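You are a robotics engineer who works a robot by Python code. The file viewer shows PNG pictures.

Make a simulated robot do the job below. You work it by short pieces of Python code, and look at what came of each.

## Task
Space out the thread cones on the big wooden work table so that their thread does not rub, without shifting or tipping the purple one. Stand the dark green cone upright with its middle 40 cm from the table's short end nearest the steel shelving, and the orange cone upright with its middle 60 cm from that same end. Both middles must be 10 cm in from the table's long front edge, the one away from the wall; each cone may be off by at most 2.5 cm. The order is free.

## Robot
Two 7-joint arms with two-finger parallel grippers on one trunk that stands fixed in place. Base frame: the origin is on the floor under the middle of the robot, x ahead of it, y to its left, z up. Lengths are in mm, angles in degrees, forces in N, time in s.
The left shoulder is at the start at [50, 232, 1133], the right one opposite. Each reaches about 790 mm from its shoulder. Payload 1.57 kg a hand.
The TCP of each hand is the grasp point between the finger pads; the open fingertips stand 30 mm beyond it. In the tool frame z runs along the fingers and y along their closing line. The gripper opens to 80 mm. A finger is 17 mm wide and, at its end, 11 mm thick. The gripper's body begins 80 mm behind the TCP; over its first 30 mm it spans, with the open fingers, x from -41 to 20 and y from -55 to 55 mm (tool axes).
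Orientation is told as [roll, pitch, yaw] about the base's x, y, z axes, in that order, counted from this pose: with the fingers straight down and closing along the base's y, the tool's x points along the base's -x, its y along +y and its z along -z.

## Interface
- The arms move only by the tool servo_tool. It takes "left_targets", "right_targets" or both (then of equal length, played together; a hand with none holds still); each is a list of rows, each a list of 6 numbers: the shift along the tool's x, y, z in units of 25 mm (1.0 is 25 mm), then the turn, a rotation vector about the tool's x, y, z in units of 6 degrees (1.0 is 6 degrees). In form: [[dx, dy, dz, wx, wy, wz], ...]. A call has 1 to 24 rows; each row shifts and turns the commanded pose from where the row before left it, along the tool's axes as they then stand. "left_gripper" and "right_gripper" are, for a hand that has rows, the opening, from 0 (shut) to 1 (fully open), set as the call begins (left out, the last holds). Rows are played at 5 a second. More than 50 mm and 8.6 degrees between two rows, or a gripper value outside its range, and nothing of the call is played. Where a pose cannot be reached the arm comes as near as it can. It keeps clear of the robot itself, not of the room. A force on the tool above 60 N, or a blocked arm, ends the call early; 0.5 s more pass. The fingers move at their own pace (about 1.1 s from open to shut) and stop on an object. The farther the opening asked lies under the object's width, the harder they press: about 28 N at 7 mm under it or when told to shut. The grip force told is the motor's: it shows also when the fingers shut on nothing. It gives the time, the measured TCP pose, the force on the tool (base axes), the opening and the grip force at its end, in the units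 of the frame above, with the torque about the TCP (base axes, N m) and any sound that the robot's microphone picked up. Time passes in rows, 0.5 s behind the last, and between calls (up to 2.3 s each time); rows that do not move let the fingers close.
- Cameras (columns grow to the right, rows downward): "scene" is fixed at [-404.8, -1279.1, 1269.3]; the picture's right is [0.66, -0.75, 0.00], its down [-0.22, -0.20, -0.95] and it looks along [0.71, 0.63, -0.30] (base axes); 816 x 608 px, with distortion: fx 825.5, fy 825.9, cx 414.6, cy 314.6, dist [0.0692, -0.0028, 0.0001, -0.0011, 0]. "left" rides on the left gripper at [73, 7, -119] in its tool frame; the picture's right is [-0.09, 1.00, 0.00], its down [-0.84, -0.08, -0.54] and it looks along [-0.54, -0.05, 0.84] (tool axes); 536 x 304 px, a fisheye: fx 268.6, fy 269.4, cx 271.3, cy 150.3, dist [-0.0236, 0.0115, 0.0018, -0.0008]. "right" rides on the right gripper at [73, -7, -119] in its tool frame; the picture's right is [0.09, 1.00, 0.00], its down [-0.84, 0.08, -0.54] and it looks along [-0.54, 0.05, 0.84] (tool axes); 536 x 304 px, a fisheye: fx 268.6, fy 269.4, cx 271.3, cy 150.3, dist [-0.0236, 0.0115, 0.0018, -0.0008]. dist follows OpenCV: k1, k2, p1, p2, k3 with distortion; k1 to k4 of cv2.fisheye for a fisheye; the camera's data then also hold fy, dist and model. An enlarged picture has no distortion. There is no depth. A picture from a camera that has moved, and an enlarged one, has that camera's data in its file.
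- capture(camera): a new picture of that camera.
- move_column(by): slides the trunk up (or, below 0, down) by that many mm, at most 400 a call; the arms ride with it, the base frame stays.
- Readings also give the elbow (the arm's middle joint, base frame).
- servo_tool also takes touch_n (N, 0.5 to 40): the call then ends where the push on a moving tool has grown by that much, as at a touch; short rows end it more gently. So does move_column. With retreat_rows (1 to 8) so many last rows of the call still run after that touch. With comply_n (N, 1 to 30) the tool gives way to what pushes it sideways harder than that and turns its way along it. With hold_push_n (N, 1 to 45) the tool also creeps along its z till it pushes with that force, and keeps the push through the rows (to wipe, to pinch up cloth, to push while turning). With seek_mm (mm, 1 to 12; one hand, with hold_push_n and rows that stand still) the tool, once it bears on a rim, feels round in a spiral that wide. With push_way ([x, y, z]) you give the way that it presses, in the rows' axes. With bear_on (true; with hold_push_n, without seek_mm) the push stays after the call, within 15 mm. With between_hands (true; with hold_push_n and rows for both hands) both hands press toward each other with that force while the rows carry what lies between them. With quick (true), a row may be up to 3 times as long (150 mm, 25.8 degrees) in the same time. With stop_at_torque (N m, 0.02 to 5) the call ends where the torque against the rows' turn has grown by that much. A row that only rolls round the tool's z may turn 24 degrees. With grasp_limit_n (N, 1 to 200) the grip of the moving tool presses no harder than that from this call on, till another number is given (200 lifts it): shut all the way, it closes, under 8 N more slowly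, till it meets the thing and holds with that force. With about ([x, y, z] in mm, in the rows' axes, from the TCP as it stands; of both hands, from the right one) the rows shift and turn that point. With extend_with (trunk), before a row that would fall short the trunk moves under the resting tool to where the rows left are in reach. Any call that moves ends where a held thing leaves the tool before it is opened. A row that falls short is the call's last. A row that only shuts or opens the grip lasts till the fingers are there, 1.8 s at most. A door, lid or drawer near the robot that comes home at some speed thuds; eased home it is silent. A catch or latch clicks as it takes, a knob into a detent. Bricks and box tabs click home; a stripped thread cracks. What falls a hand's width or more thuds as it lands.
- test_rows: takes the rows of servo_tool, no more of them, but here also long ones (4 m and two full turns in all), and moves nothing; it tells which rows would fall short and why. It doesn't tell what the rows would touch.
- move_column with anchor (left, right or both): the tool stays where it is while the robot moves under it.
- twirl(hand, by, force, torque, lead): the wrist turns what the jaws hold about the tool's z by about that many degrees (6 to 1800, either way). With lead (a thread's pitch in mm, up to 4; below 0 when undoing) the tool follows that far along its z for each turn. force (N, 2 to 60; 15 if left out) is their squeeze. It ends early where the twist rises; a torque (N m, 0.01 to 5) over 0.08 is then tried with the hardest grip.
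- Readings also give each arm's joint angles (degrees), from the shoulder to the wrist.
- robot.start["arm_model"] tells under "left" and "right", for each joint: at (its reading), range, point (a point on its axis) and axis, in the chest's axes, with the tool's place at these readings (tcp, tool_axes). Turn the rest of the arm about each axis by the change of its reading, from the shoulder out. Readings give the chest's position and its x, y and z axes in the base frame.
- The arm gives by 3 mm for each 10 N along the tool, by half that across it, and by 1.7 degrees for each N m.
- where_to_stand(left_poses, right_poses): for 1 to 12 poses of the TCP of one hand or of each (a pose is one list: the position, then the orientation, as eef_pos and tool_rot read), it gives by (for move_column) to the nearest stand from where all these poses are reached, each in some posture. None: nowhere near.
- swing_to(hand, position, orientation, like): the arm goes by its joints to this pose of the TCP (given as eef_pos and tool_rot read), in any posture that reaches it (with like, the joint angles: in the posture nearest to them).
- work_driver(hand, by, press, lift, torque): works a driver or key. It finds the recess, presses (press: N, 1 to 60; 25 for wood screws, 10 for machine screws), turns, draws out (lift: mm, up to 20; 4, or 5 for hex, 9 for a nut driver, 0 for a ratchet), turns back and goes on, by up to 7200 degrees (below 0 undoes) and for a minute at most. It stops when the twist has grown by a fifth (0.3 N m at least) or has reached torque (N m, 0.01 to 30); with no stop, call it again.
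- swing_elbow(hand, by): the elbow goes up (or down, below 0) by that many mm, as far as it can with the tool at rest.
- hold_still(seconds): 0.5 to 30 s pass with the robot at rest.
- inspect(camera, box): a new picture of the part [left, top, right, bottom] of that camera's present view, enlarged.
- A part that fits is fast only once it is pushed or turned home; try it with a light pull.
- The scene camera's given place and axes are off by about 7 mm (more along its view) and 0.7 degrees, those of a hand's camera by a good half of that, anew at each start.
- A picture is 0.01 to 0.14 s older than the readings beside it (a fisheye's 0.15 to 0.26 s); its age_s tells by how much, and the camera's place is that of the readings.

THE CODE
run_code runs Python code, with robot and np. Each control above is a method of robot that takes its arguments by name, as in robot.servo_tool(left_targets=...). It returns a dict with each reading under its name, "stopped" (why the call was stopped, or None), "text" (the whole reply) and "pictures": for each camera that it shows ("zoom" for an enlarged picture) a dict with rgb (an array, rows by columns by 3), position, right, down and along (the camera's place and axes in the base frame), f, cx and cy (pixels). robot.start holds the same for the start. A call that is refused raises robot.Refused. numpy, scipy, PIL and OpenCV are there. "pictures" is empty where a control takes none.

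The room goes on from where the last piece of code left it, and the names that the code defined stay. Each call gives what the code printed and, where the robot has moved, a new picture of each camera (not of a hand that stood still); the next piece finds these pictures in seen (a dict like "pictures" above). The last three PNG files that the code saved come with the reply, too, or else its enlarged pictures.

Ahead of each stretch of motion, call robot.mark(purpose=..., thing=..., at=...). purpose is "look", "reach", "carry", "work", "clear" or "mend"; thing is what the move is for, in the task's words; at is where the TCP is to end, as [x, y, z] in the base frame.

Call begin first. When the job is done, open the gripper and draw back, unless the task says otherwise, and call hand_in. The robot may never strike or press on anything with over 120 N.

Request:
begin()

```text
The code runs in /workdir/runs/start0.
clock: 0.0
left_eef_pos: [430.4, -63.6, 1065.9]
left_tool_rot: [0.0, -0.1, 0.0]
left_ft_force: [0.5, 0.5, -0.8]
left_wrist_torque: [0.01, -0.01, -0.03]
left_gripper_width: 80.0
left_grip_force: 0.1
left_joint angles: [96.7, -5.4, -69.3, 67.7, 88.6, -111.1, 74.0]
left_elbow: [341.3, 182.7, 1174.0]
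right_eef_pos: [332.6, -368.9, 1080.1]
right_tool_rot: [-0.1, 0.1, -0.1]
right_ft_force: [-0.2, 0.1, 0.0]
right_wrist_torque: [-0.01, -0.01, -0.01]
right_gripper_width: 79.9
right_grip_force: 0.1
right_joint angles: [-5.4, 113.7, 23.2, 113.4, -61.5, 95.2, -149.2]
right_elbow: [82.0, -501.3, 1256.9]
trunk travel left (down, up): [-301.0, 141.0]
chest position: [-1.0, 0.3, 1133.1]
chest axes: [[1.0, 0.0, 0.0], [0.0, 1.0, 0.0], [0.0, 0.0, 1.0]]
at 0 s; pictures: scene, right, left
```

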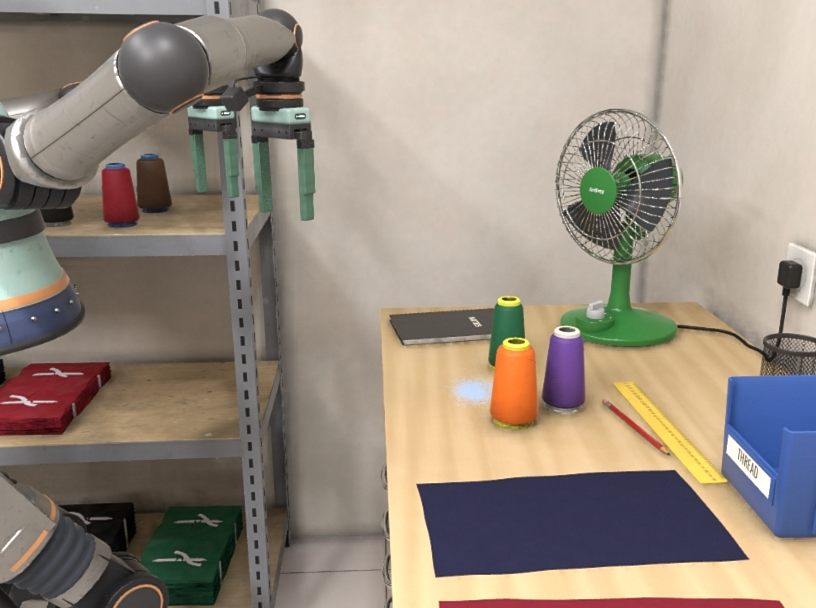

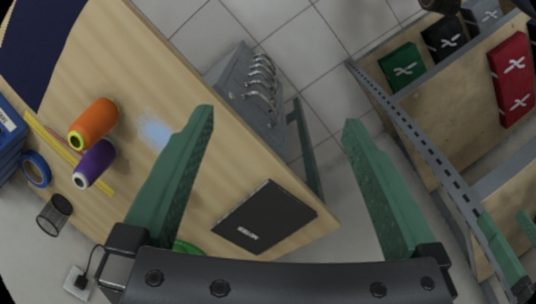

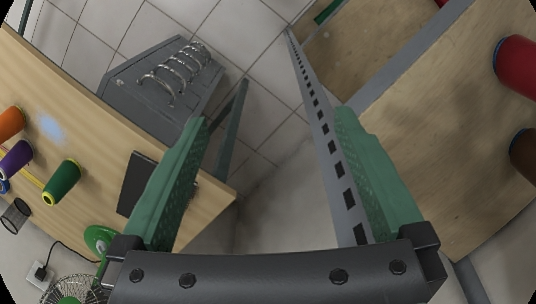

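```python
import cv2
from PIL import Image
S=robot.start
print(S.keys())
for k,p in S['pictures'].items():
    print(k,{a:(b if a!='rgb' else b.shape) for a,b in p.items()})
print(S['arm_model'])
for k in ['scene','right','left']:
    im=Image.fromarray(S['pictures'][k]['rgb'])
    sc=2 if k=='scene' else 3
    im.resize((im.width*sc,im.height*sc),Image.LANCZOS).save(f'{k}0.png')
```

```text
dict_keys(['stopped', 'text', 'clock', 'left_eef_pos', 'left_tool_rot', 'left_ft_force', 'left_wrist_torque', 'left_gripper_width', 'left_grip_force', 'left_joint angles', 'left_elbow', 'right_eef_pos', 'right_tool_rot', 'right_ft_force', 'right_wrist_torque', 'right_gripper_width', 'right_grip_force', 'right_joint angles', 'right_elbow', 'trunk travel left (down, up)', 'chest position', 'chest axes', 'pictures', 'arm_model'])
scene {'position': array([ -404.8, -1279.1,  1269.3]), 'right': array([ 0.6634, -0.7483,  0.    ]), 'down': array([-0.2222, -0.197 , -0.9549]), 'along': array([ 0.7145,  0.6335, -0.297 ]), 'f': 825.5, 'cx': 414.6, 'cy': 314.6, 'fy': 825.9, 'dist': array([ 0.0692, -0.0028,  0.0001, -0.0011,  0.    ]), 'model': 'radial', 'age_s': 0.025, 'rgb': (608, 816, 3)}
right {'position': array([ 258.1, -377. , 1198.9]), 'right': array([-9.040e-02,  9.959e-01, -3.000e-04]), 'down': array([0.8376, 0.0762, 0.5409]), 'along': array([ 0.5387,  0.0486, -0.8411]), 'f': 268.6, 'cx': 271.3, 'cy': 150.3, 'fy': 269.4, 'dist': array([-0.0236,  0.0115,  0.0018, -0.0008]), 'model': 'fisheye', 'age_s': 0.213, 'rgb': (304, 536, 3)}
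left {'position': array([ 358.7,  -59.1, 1184.4]), 'right': array([ 0.0921,  0.9958, -0.    ]), 'down': array([ 0.8368, -0.0773,  0.542 ]), 'along': array([ 0.5398, -0.0499, -0.8403]), 'f': 268.6, 'cx': 271.3, 'cy': 150.3, 'fy': 269.4, 'dist': array([-0.0236,  0.0115,  0.0018, -0.0008]), 'model': 'fisheye', 'age_s': 0.173, 'rgb': (304, 536, 3)}
{'left': {'at': [96.69, -5.37, -69.28, 67.67, 88.63, -111.08, 74.02], 'range': [[-66.0, 170.0], [-23.0, 147.0], [-147.0, 147.0], [2.0, 144.0], [-164.0, 164.0], [-115.0, 115.0], [-172.0, 172.0]], 'point': [[50.0, 167.7, 0.0], [50.0, 232.1, 0.0], [137.4, 223.8, 10.3], [338.6, 185.9, 41.0], [381.4, 109.5, 73.3], [431.2, -64.4, 143.1], [431.2, -64.4, 88.1]], 'axis': [[0.0, -1.0, 0.0], [-0.1165, 0.0, 0.9932], [-0.9888, 0.0936, -0.116], [0.0761, -0.3522, -0.9328], [-0.2572, 0.8969, -0.3597], [-0.9613, -0.2756, 0.0001], [0.0001, 0.0, 1.0]], 'slides': [False, False, False, False, False, False, False], 'tcp': [431.2, -64.4, -66.9], 'tool_axes': [[-1.0, -0.0003, 0.0001], [-0.0003, 1.0, 0.0], [-0.0001, 0.0, -1.0]]}, 'right': {'at': [-5.44, 113.7, 23.18, 113.42, -61.54, 95.15, -149.18], 'range': [[-66.0, 170.0], [-23.0, 147.0], [-147.0, 147.0], [2.0, 144.0], [-164.0, 164.0], [-115.0, 115.0], [-172.0, 172.0]], 'point': [[50.0, -167.7, 0.0], [50.0, -232.1, 0.0], [53.4, -313.0, 35.3], [80.2, -498.6, 123.3], [166.5, -467.7, 141.0], [332.4, -369.1, 158.5], [332.5, -369.1, 103.5]], 'axis': [[0.0, -1.0, 0.0], [-0.9955, 0.0, 0.0949], [0.0381, -0.9157, 0.4001], [-0.312, 0.3695, 0.8753], [0.856, 0.509, 0.0902], [-0.5111, 0.8595, -0.0004], [0.0005, -0.0002, -1.0]], 'slides': [False, False, False, False, False, False, False], 'tcp': [332.5, -369.1, -51.5], 'tool_axes': [[-1.0, 0.0014, -0.0005], [0.0014, 1.0, -0.0002], [0.0005, -0.0002, -1.0]]}}
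at 0 s; pictures: scene0.png, right0.png, left0.png
```

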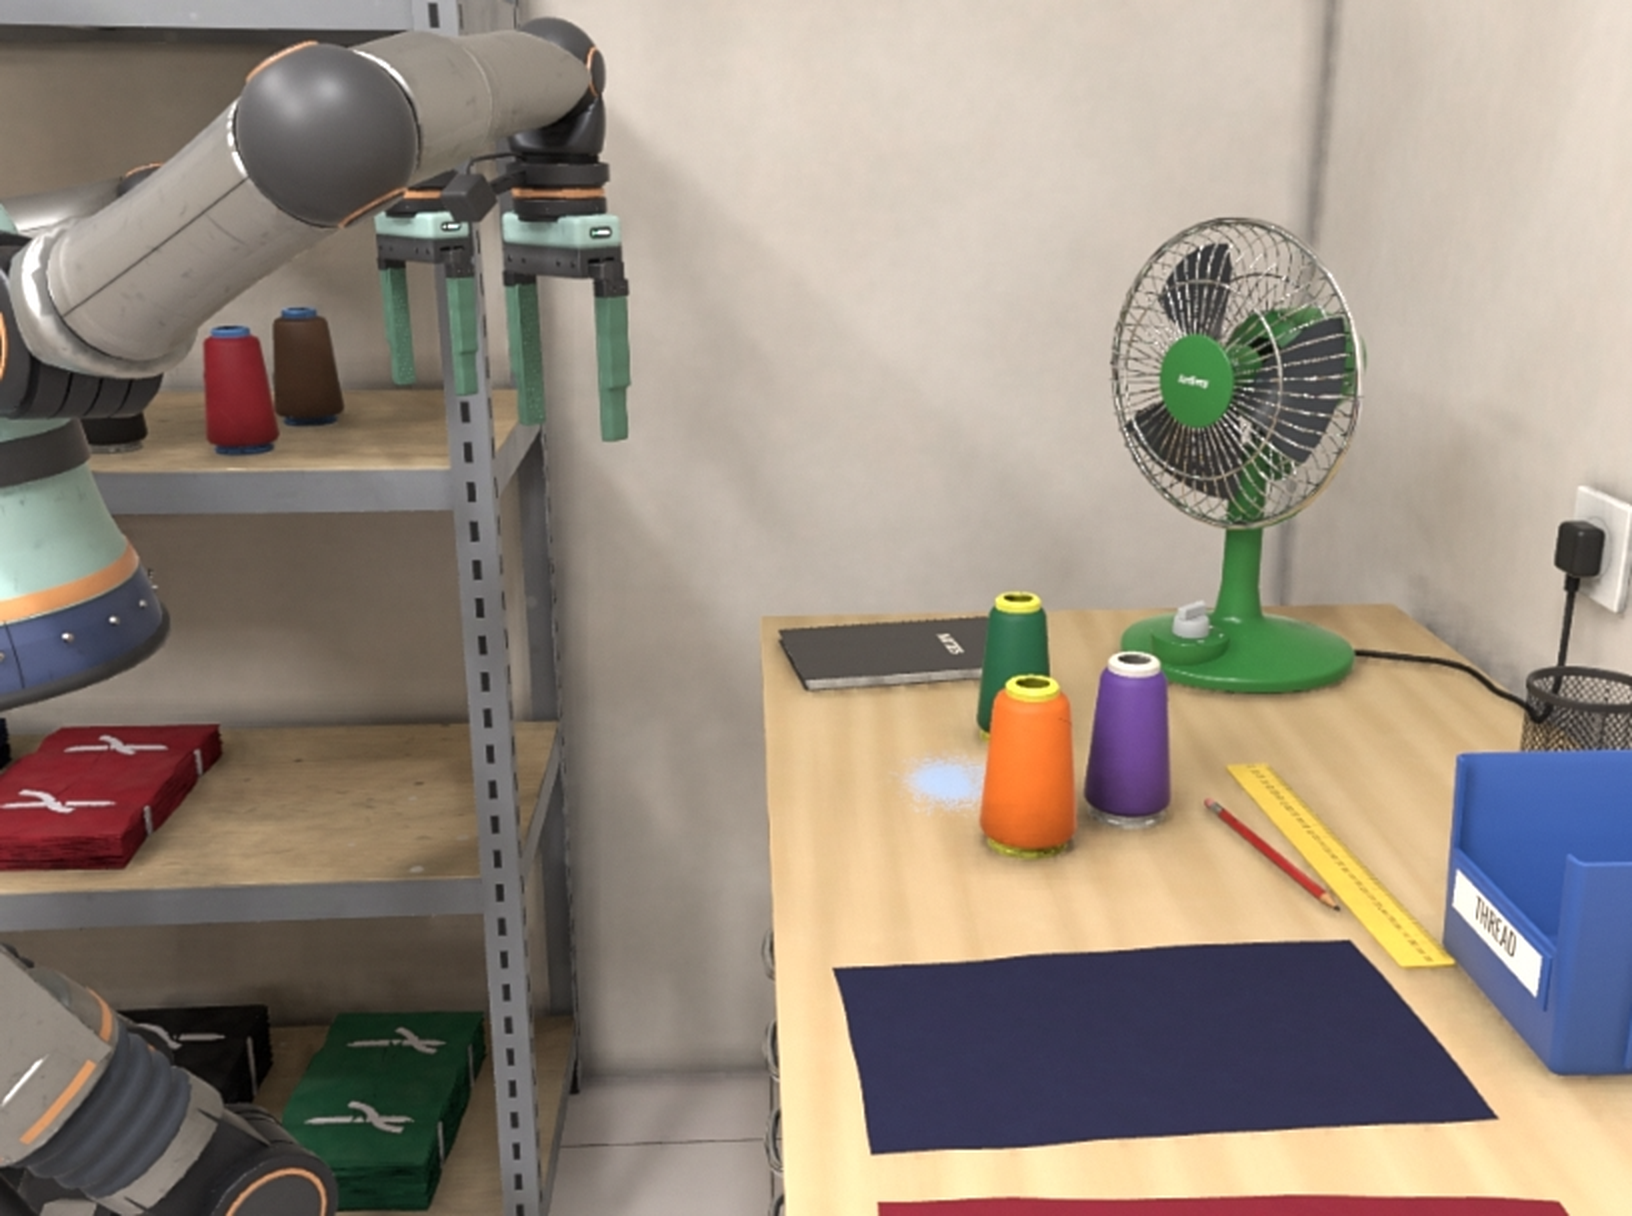

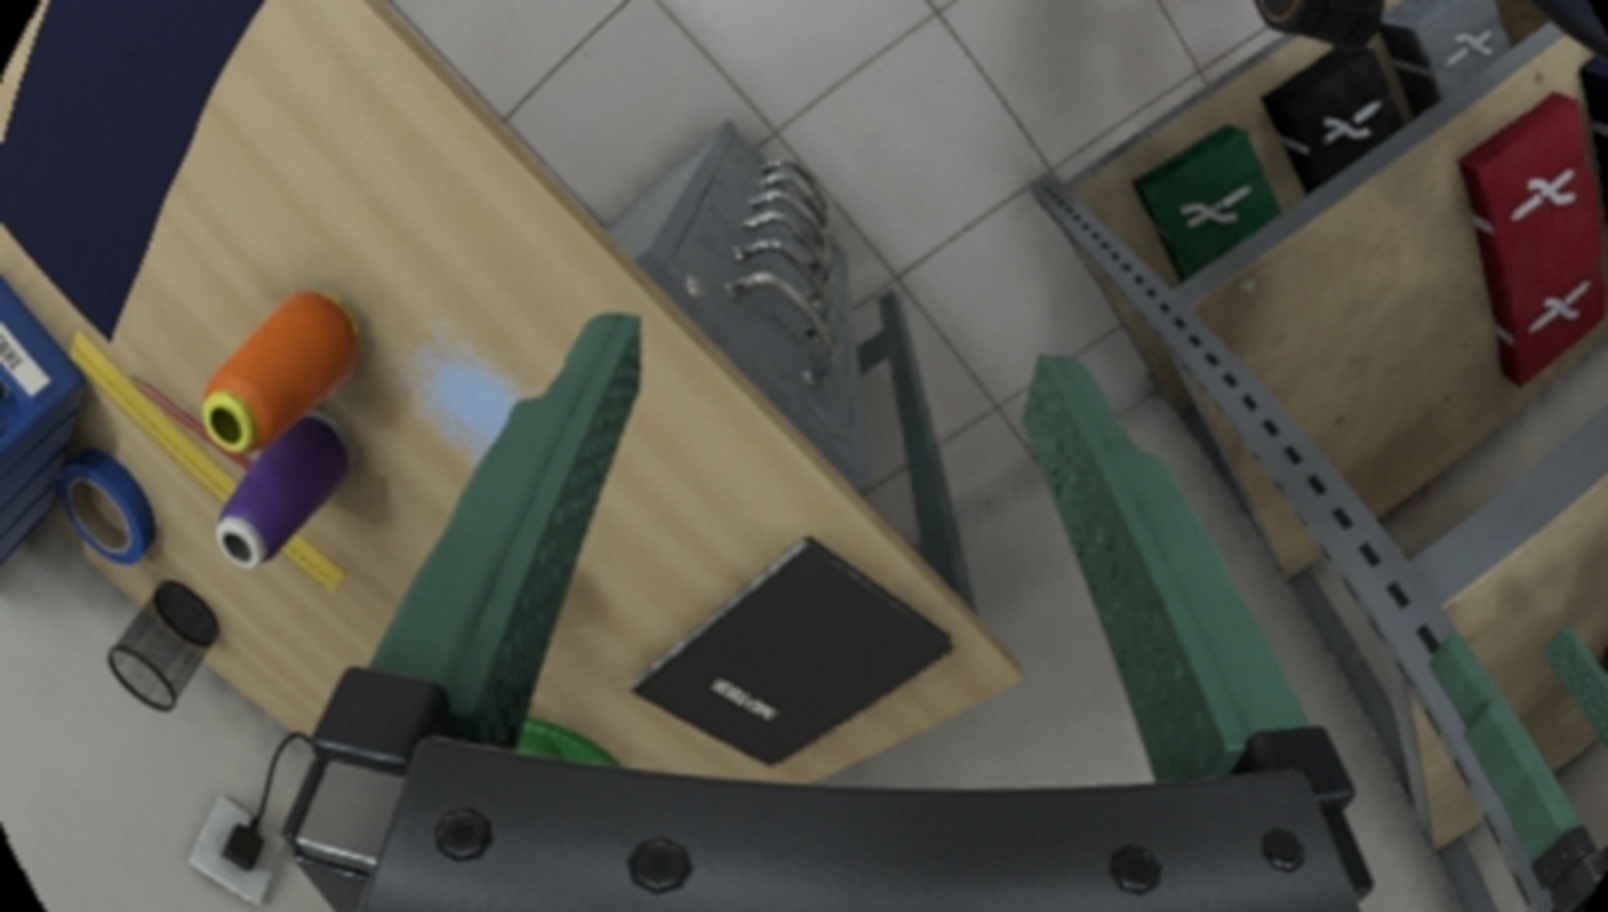

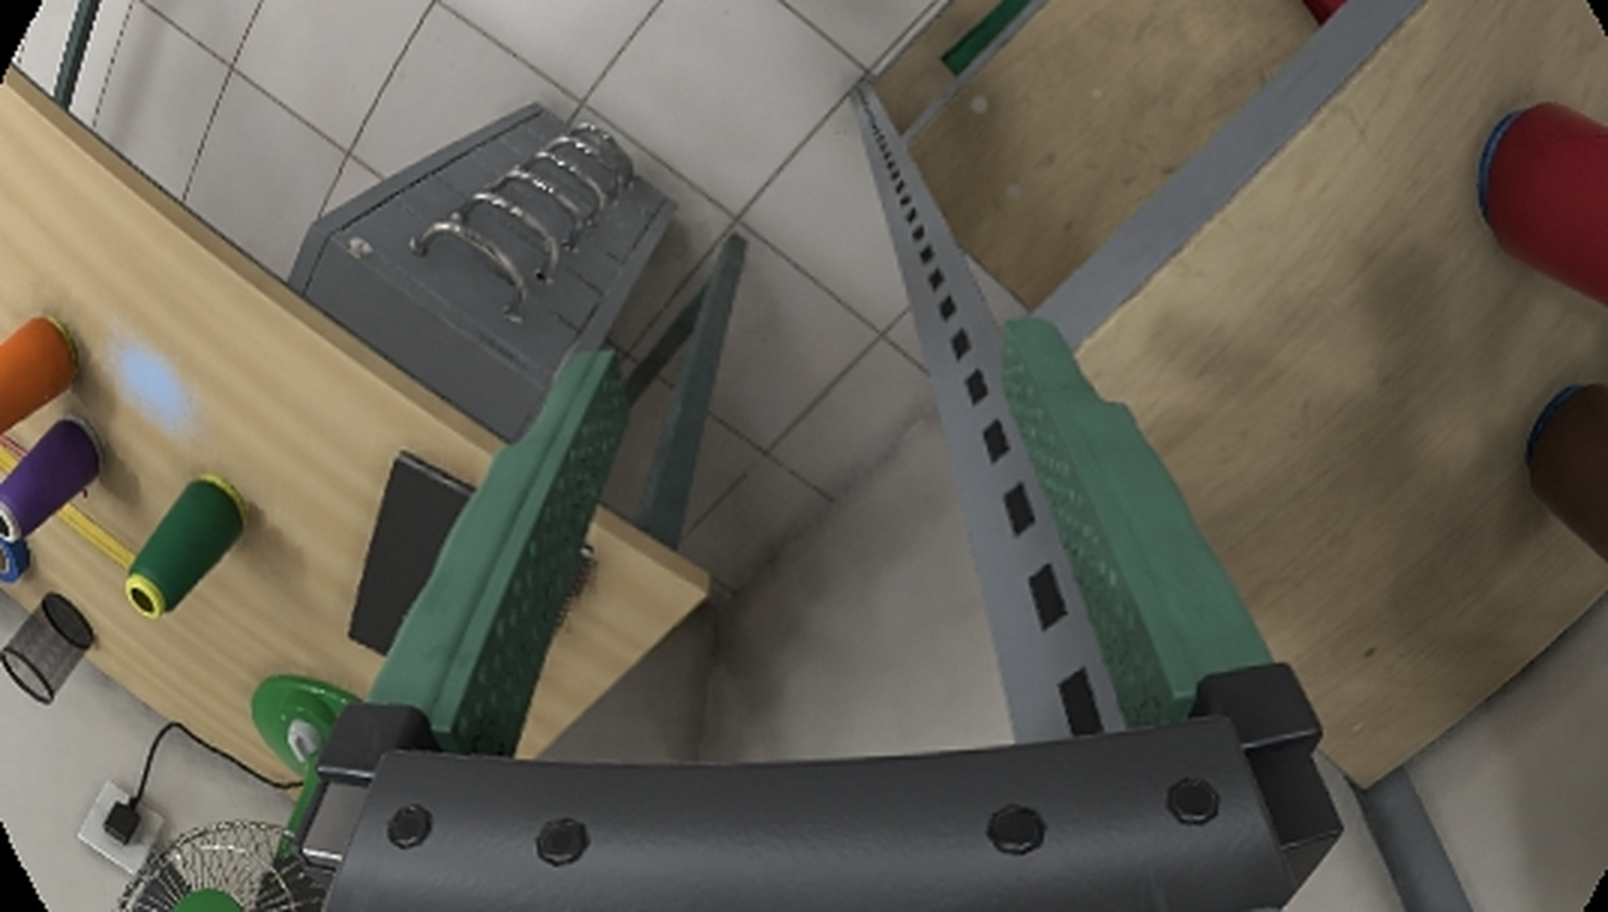

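```python
def ray(p,uv):
    uv=np.array(uv,float).reshape(-1,1,2)
    K=np.array([[p['f'],0,p['cx']],[0,p.get('fy',p['f']),p['cy']],[0,0,1]])
    m=p.get('model')
    if m=='fisheye': n=cv2.fisheye.undistortPoints(uv,K,np.array(p['dist'],float))
    elif m=='radial': n=cv2.undistortPoints(uv,K,np.array(p['dist'],float))
    else: n=cv2.undistortPoints(uv,K,None)
    n=n.reshape(-1,2)
    d=n[:,:1]*p['right']+n[:,1:]*p['down']+p['along']
    d/=np.linalg.norm(d,axis=1,keepdims=True)
    return d if len(d)>1 else d[0]
def proj(p,X):
    X=np.array(X,float).reshape(-1,3)-p['position']
    c=np.stack([X@p['right'],X@p['down'],X@p['along']],1)
    K=np.array([[p['f'],0,p['cx']],[0,p.get('fy',p['f']),p['cy']],[0,0,1]])
    m=p.get('model')
    if m=='fisheye': u,_=cv2.fisheye.projectPoints(c.reshape(-1,1,3),np.zeros(3),np.zeros(3),K,np.array(p['dist'],float))
    else: u,_=cv2.projectPoints(c,np.zeros(3),np.zeros(3),K,np.array(p['dist'],float) if m=='radial' else None)
    u=u.reshape(-1,2)
    return u if len(u)>1 else u[0]
def tri(obs):
    A=np.zeros((3,3));b=np.zeros(3)
    for p,uv in obs:
        d=ray(p,uv);M=np.eye(3)-np.outer(d,d);A+=M;b+=M@p['position']
    X=np.linalg.solve(A,b)
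    res=[np.linalg.norm(np.cross(X-p['position'],ray(p,uv))) for p,uv in obs]
    return X.round(1),np.round(res,1)
def onz(p,uv,z):
    d=np.atleast_2d(ray(p,uv));t=(z-p['position'][2])/d[:,2]
    r=p['position']+d*t[:,None]
    return r if len(r)>1 else r[0]
P=S['pictures'];sc,ri,le=P['scene'],P['right'],P['left']
s2=lambda u,v:((u+.5)/2-.5,(v+.5)/2-.5)
s3=lambda u,v:((u+.5)/3-.5,(v+.5)/3-.5)
print('corner',tri([(sc,s2(762,617)),(ri,s3(1021,678)),(le,s3(706,595))]))
print('orange top',tri([(sc,s2(1033,683)),(ri,s3(227,424))]))
print('purple top',tri([(sc,s2(1134,660)),(ri,s3(237,545))]))
print('green top',tri([(sc,s2(1018,598)),(le,s3(142,598))]))
print('nb1',tri([(sc,s2(806,683)),(ri,s3(809,539)),(le,s3(401,455))]))
print('nb2',tri([(sc,s2(779,630)),(ri,s3(952,645))]))
print('nb3',tri([(ri,s3(634,689)),(le,s3(349,636))]))
print('blue',tri([(sc,s2(945,782)),(ri,s3(470,402)),(le,s3(151,382))]))
print('ruler',tri([(sc,s2(1228,766)),(ri,s3(343,575))]))
print('cloth',tri([(sc,s2(1351,940)),(ri,s3(111,343))]))
Z={}
Z['s1']=robot.inspect(camera='scene',box=[440,280,640,440])['pictures']['zoom']
Z['s2']=robot.inspect(camera='scene',box=[360,270,560,420])['pictures']['zoom']
Z['r1']=robot.inspect(camera='right',box=[30,80,190,210])['pictures']['zoom']
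for k,p in Z.items(): print(k,{a:(b if a!='rgb' else b.shape) for a,b in p.items()})
```

```text
corner (array([ 731.2, -170.4,  782.4]), array([10.4,  5.9,  4.5]))
orange top (array([ 468.1, -681.8,  899.8]), array([7.1, 7.1]))
purple top (array([ 555.2, -707.6,  900.3]), array([6.4, 6.4]))
green top (array([ 626.4, -558.3,  900. ]), array([7.5, 7.5]))
nb1 (array([ 595. , -353.6,  789.5]), array([11.1,  6.3,  4.8]))
nb2 (array([ 682.2, -241.9,  797.1]), array([8.1, 8.1]))
nb3 (array([ 752. , -475.4,  792.5]), array([0.3, 0.3]))
blue (array([ 513.1, -574.2,  782.6]), array([8.9, 5. , 5.1]))
ruler (array([ 679.4, -720.9,  786.9]), array([6.6, 6.6]))
cloth (array([ 481.1, -910.2,  784. ]), array([7.4, 7.4]))
s1 {'position': array([ -404.8, -1279.1,  1269.3]), 'right': array([ 0.6634, -0.7483,  0.    ]), 'down': array([-0.2222, -0.197 , -0.9549]), 'along': array([ 0.7145,  0.6335, -0.297 ]), 'f': 3129.1, 'cx': -65.6, 'cy': 131.1, 'age_s': 0.025, 'rgb': (606, 816, 3)}
s2 {'position': array([ -404.8, -1279.1,  1269.3]), 'right': array([ 0.6634, -0.7483,  0.    ]), 'down': array([-0.2222, -0.197 , -0.9549]), 'along': array([ 0.7145,  0.6335, -0.297 ]), 'f': 3336.8, 'cx': 224.9, 'cy': 180.1, 'age_s': 0.025, 'rgb': (606, 816, 3)}
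r1 {'position': array([ 258.1, -377. , 1198.9]), 'right': array([-9.040e-02,  9.959e-01, -3.000e-04]), 'down': array([0.8376, 0.0762, 0.5409]), 'along': array([ 0.5387,  0.0486, -0.8411]), 'f': 526.0, 'cx': 700.4, 'cy': 284.1, 'age_s': 0.213, 'rgb': (536, 536, 3)}
at 0 s; pictures: 002_zoom.png, 003_zoom.png, 004_zoom.png
```

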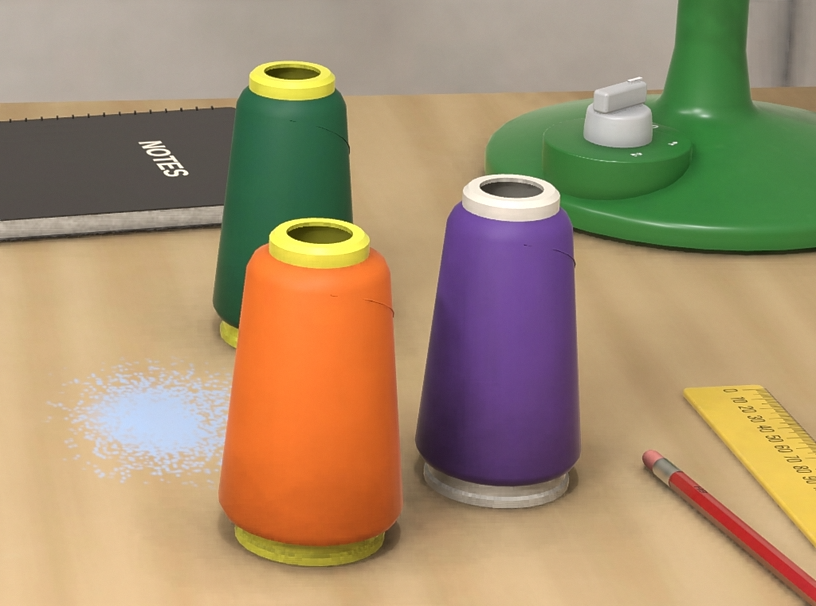

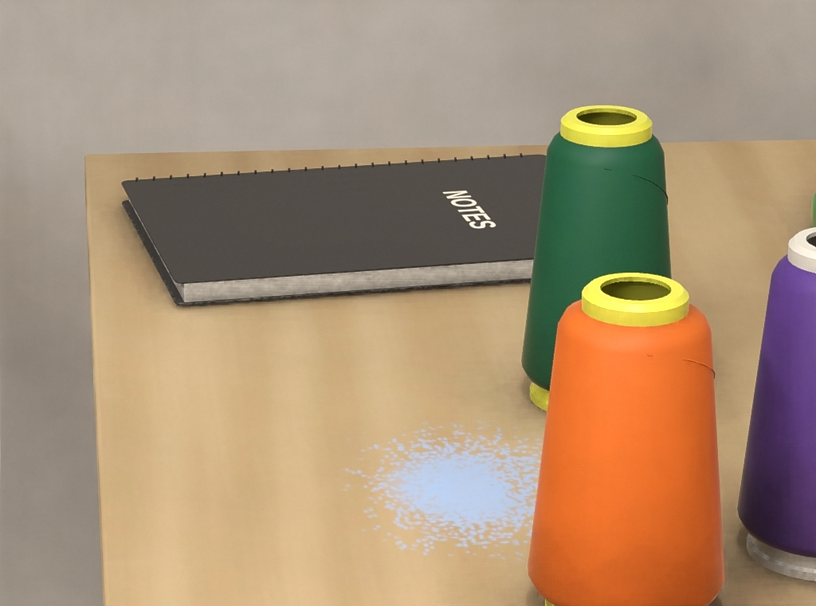

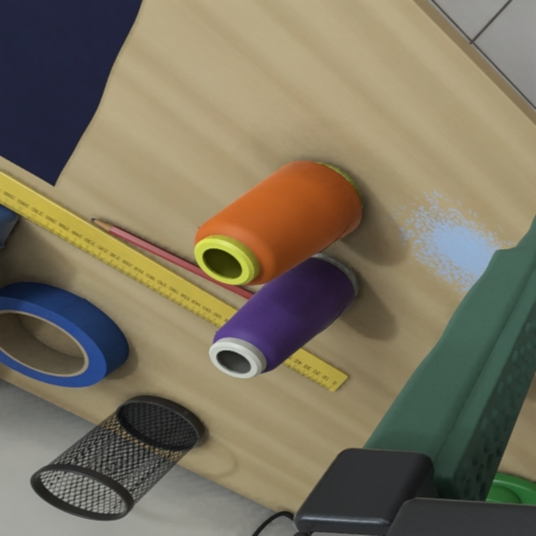

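```python
Z['s3']=robot.inspect(camera='scene',box=[170,100,340,230])['pictures']['zoom']
Z['r2']=robot.inspect(camera='right',box=[200,165,350,275])['pictures']['zoom']
Z['l1']=robot.inspect(camera='left',box=[0,90,150,240])['pictures']['zoom']
for k in ['s3','r2','l1']:
    im=Image.fromarray(Z[k]['rgb']);im.resize((im.width*2,im.height*2),Image.BICUBIC).save(k+'.png')
```

```text
at 0 s; pictures: s3.png, r2.png, l1.png
```

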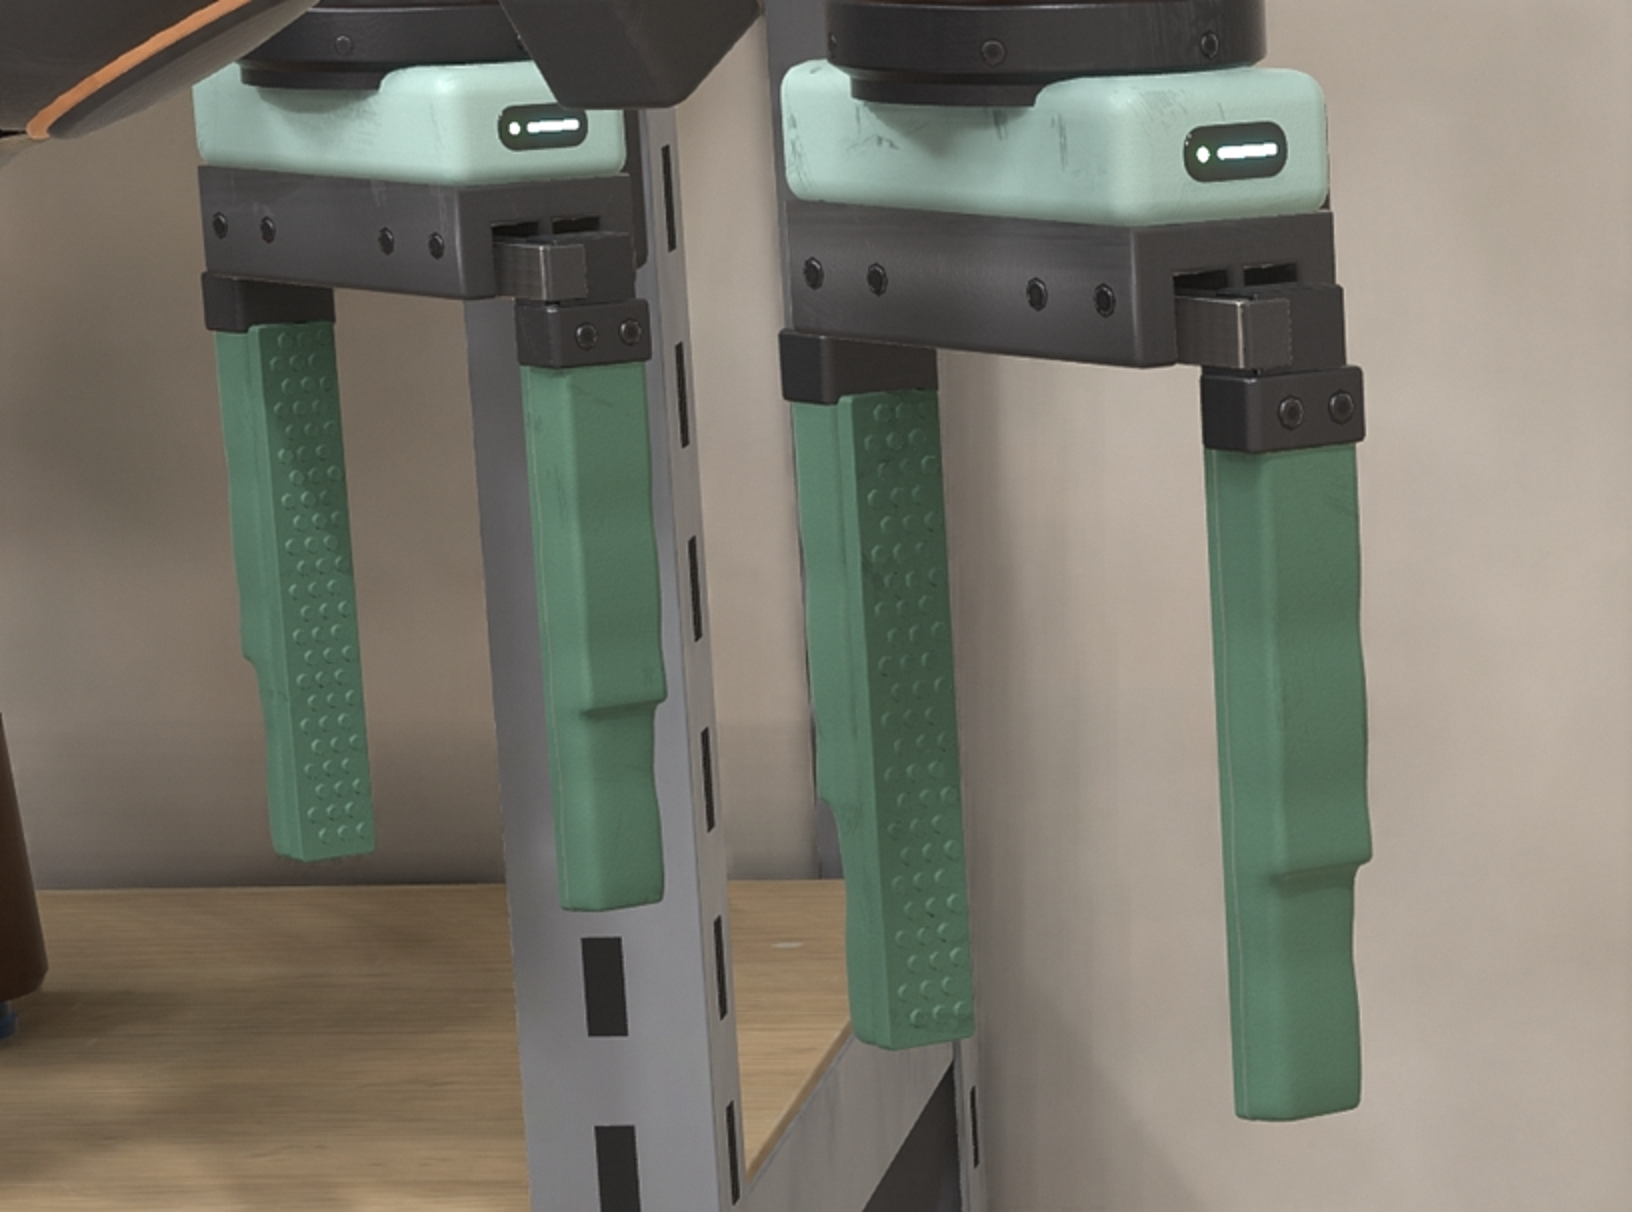

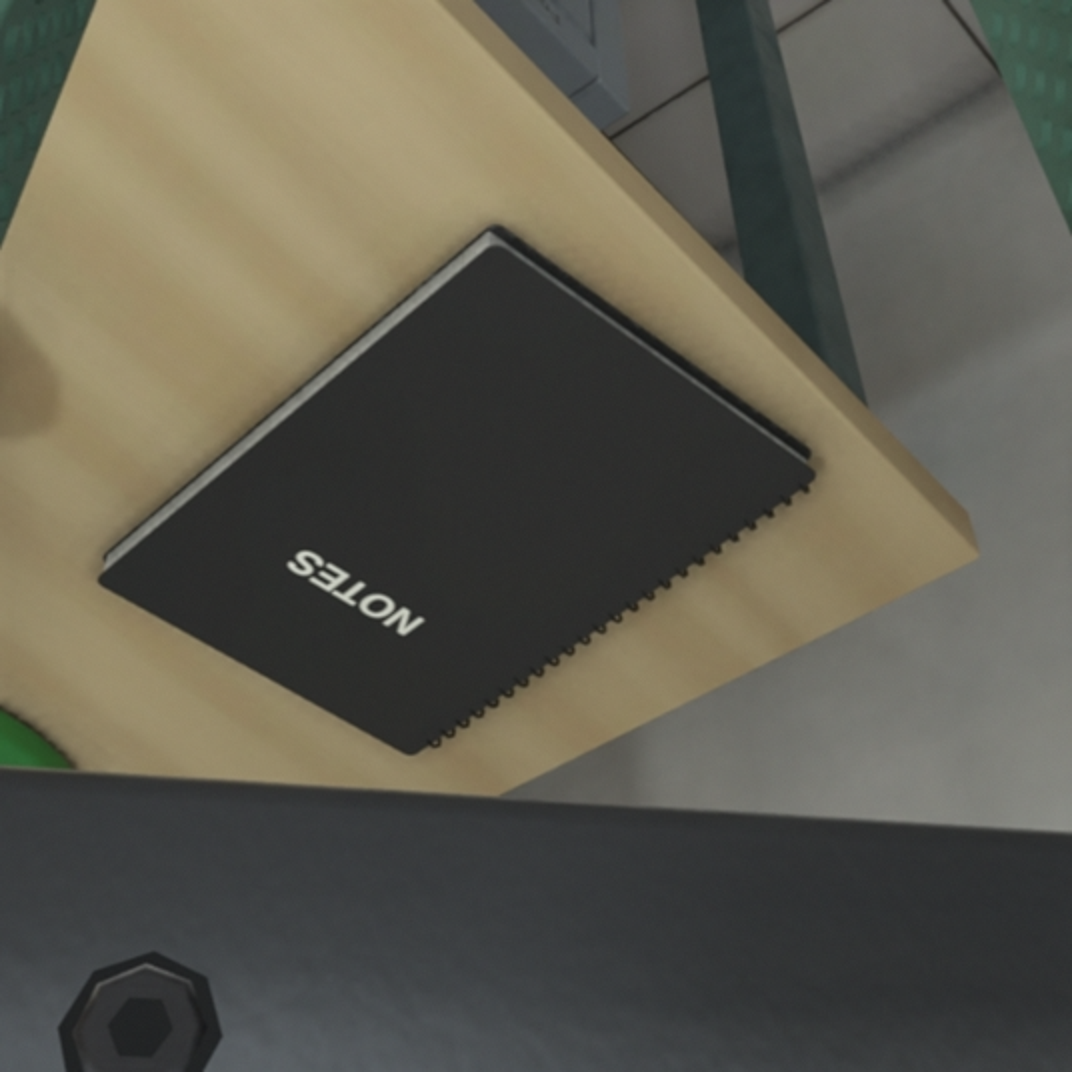

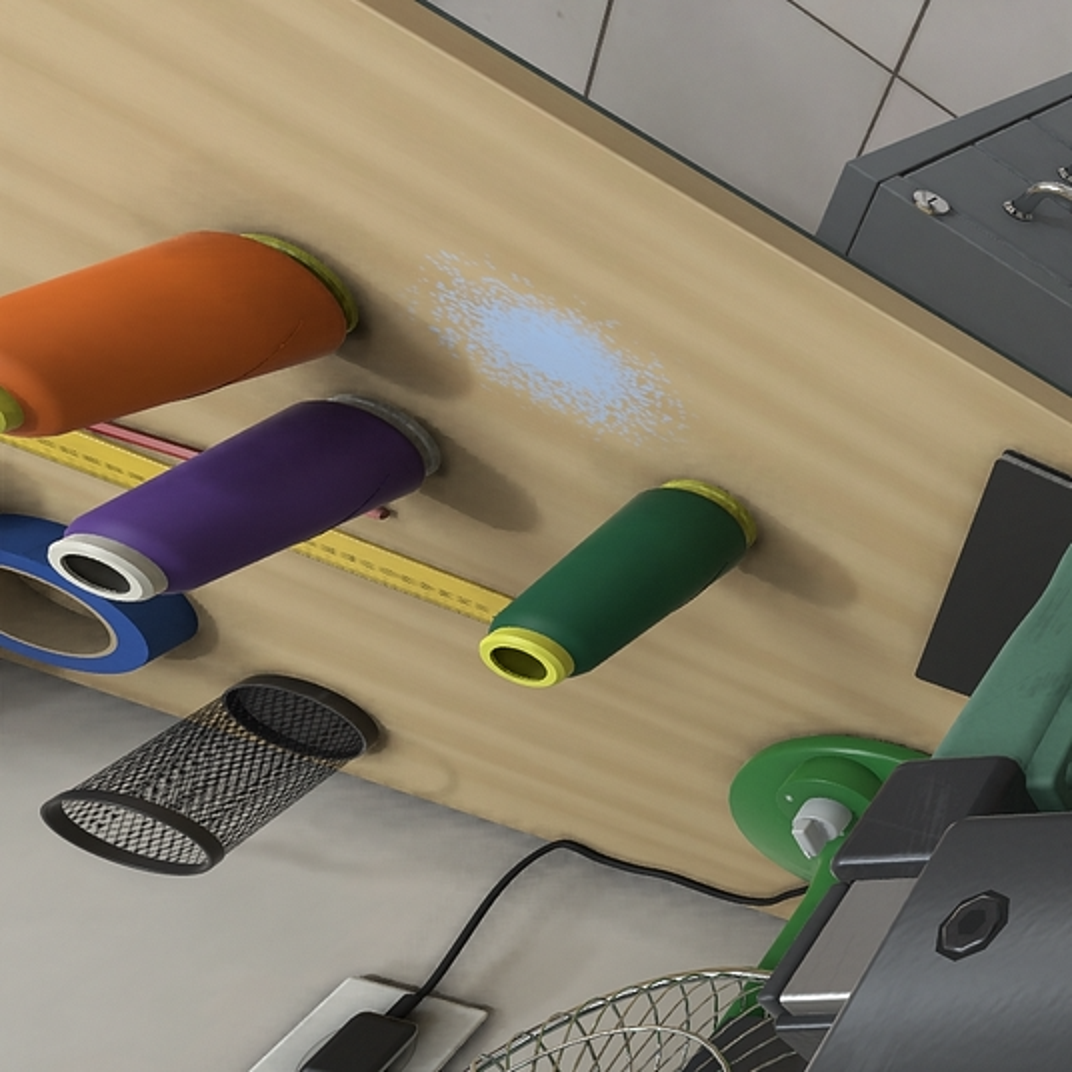

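```python
Z['s4']=robot.inspect(camera='scene',box=[580,350,816,520])['pictures']['zoom']
Z['r3']=robot.inspect(camera='right',box=[10,90,130,210])['pictures']['zoom']
Z['l2']=robot.inspect(camera='left',box=[160,150,270,260])['pictures']['zoom']
for k in ['s4','r3','l2']:
    im=Image.fromarray(Z[k]['rgb']);im.resize((im.width*2,im.height*2),Image.BICUBIC).save(k+'.png')
```

```text
at 0 s; pictures: s4.png, r3.png, l2.png
```

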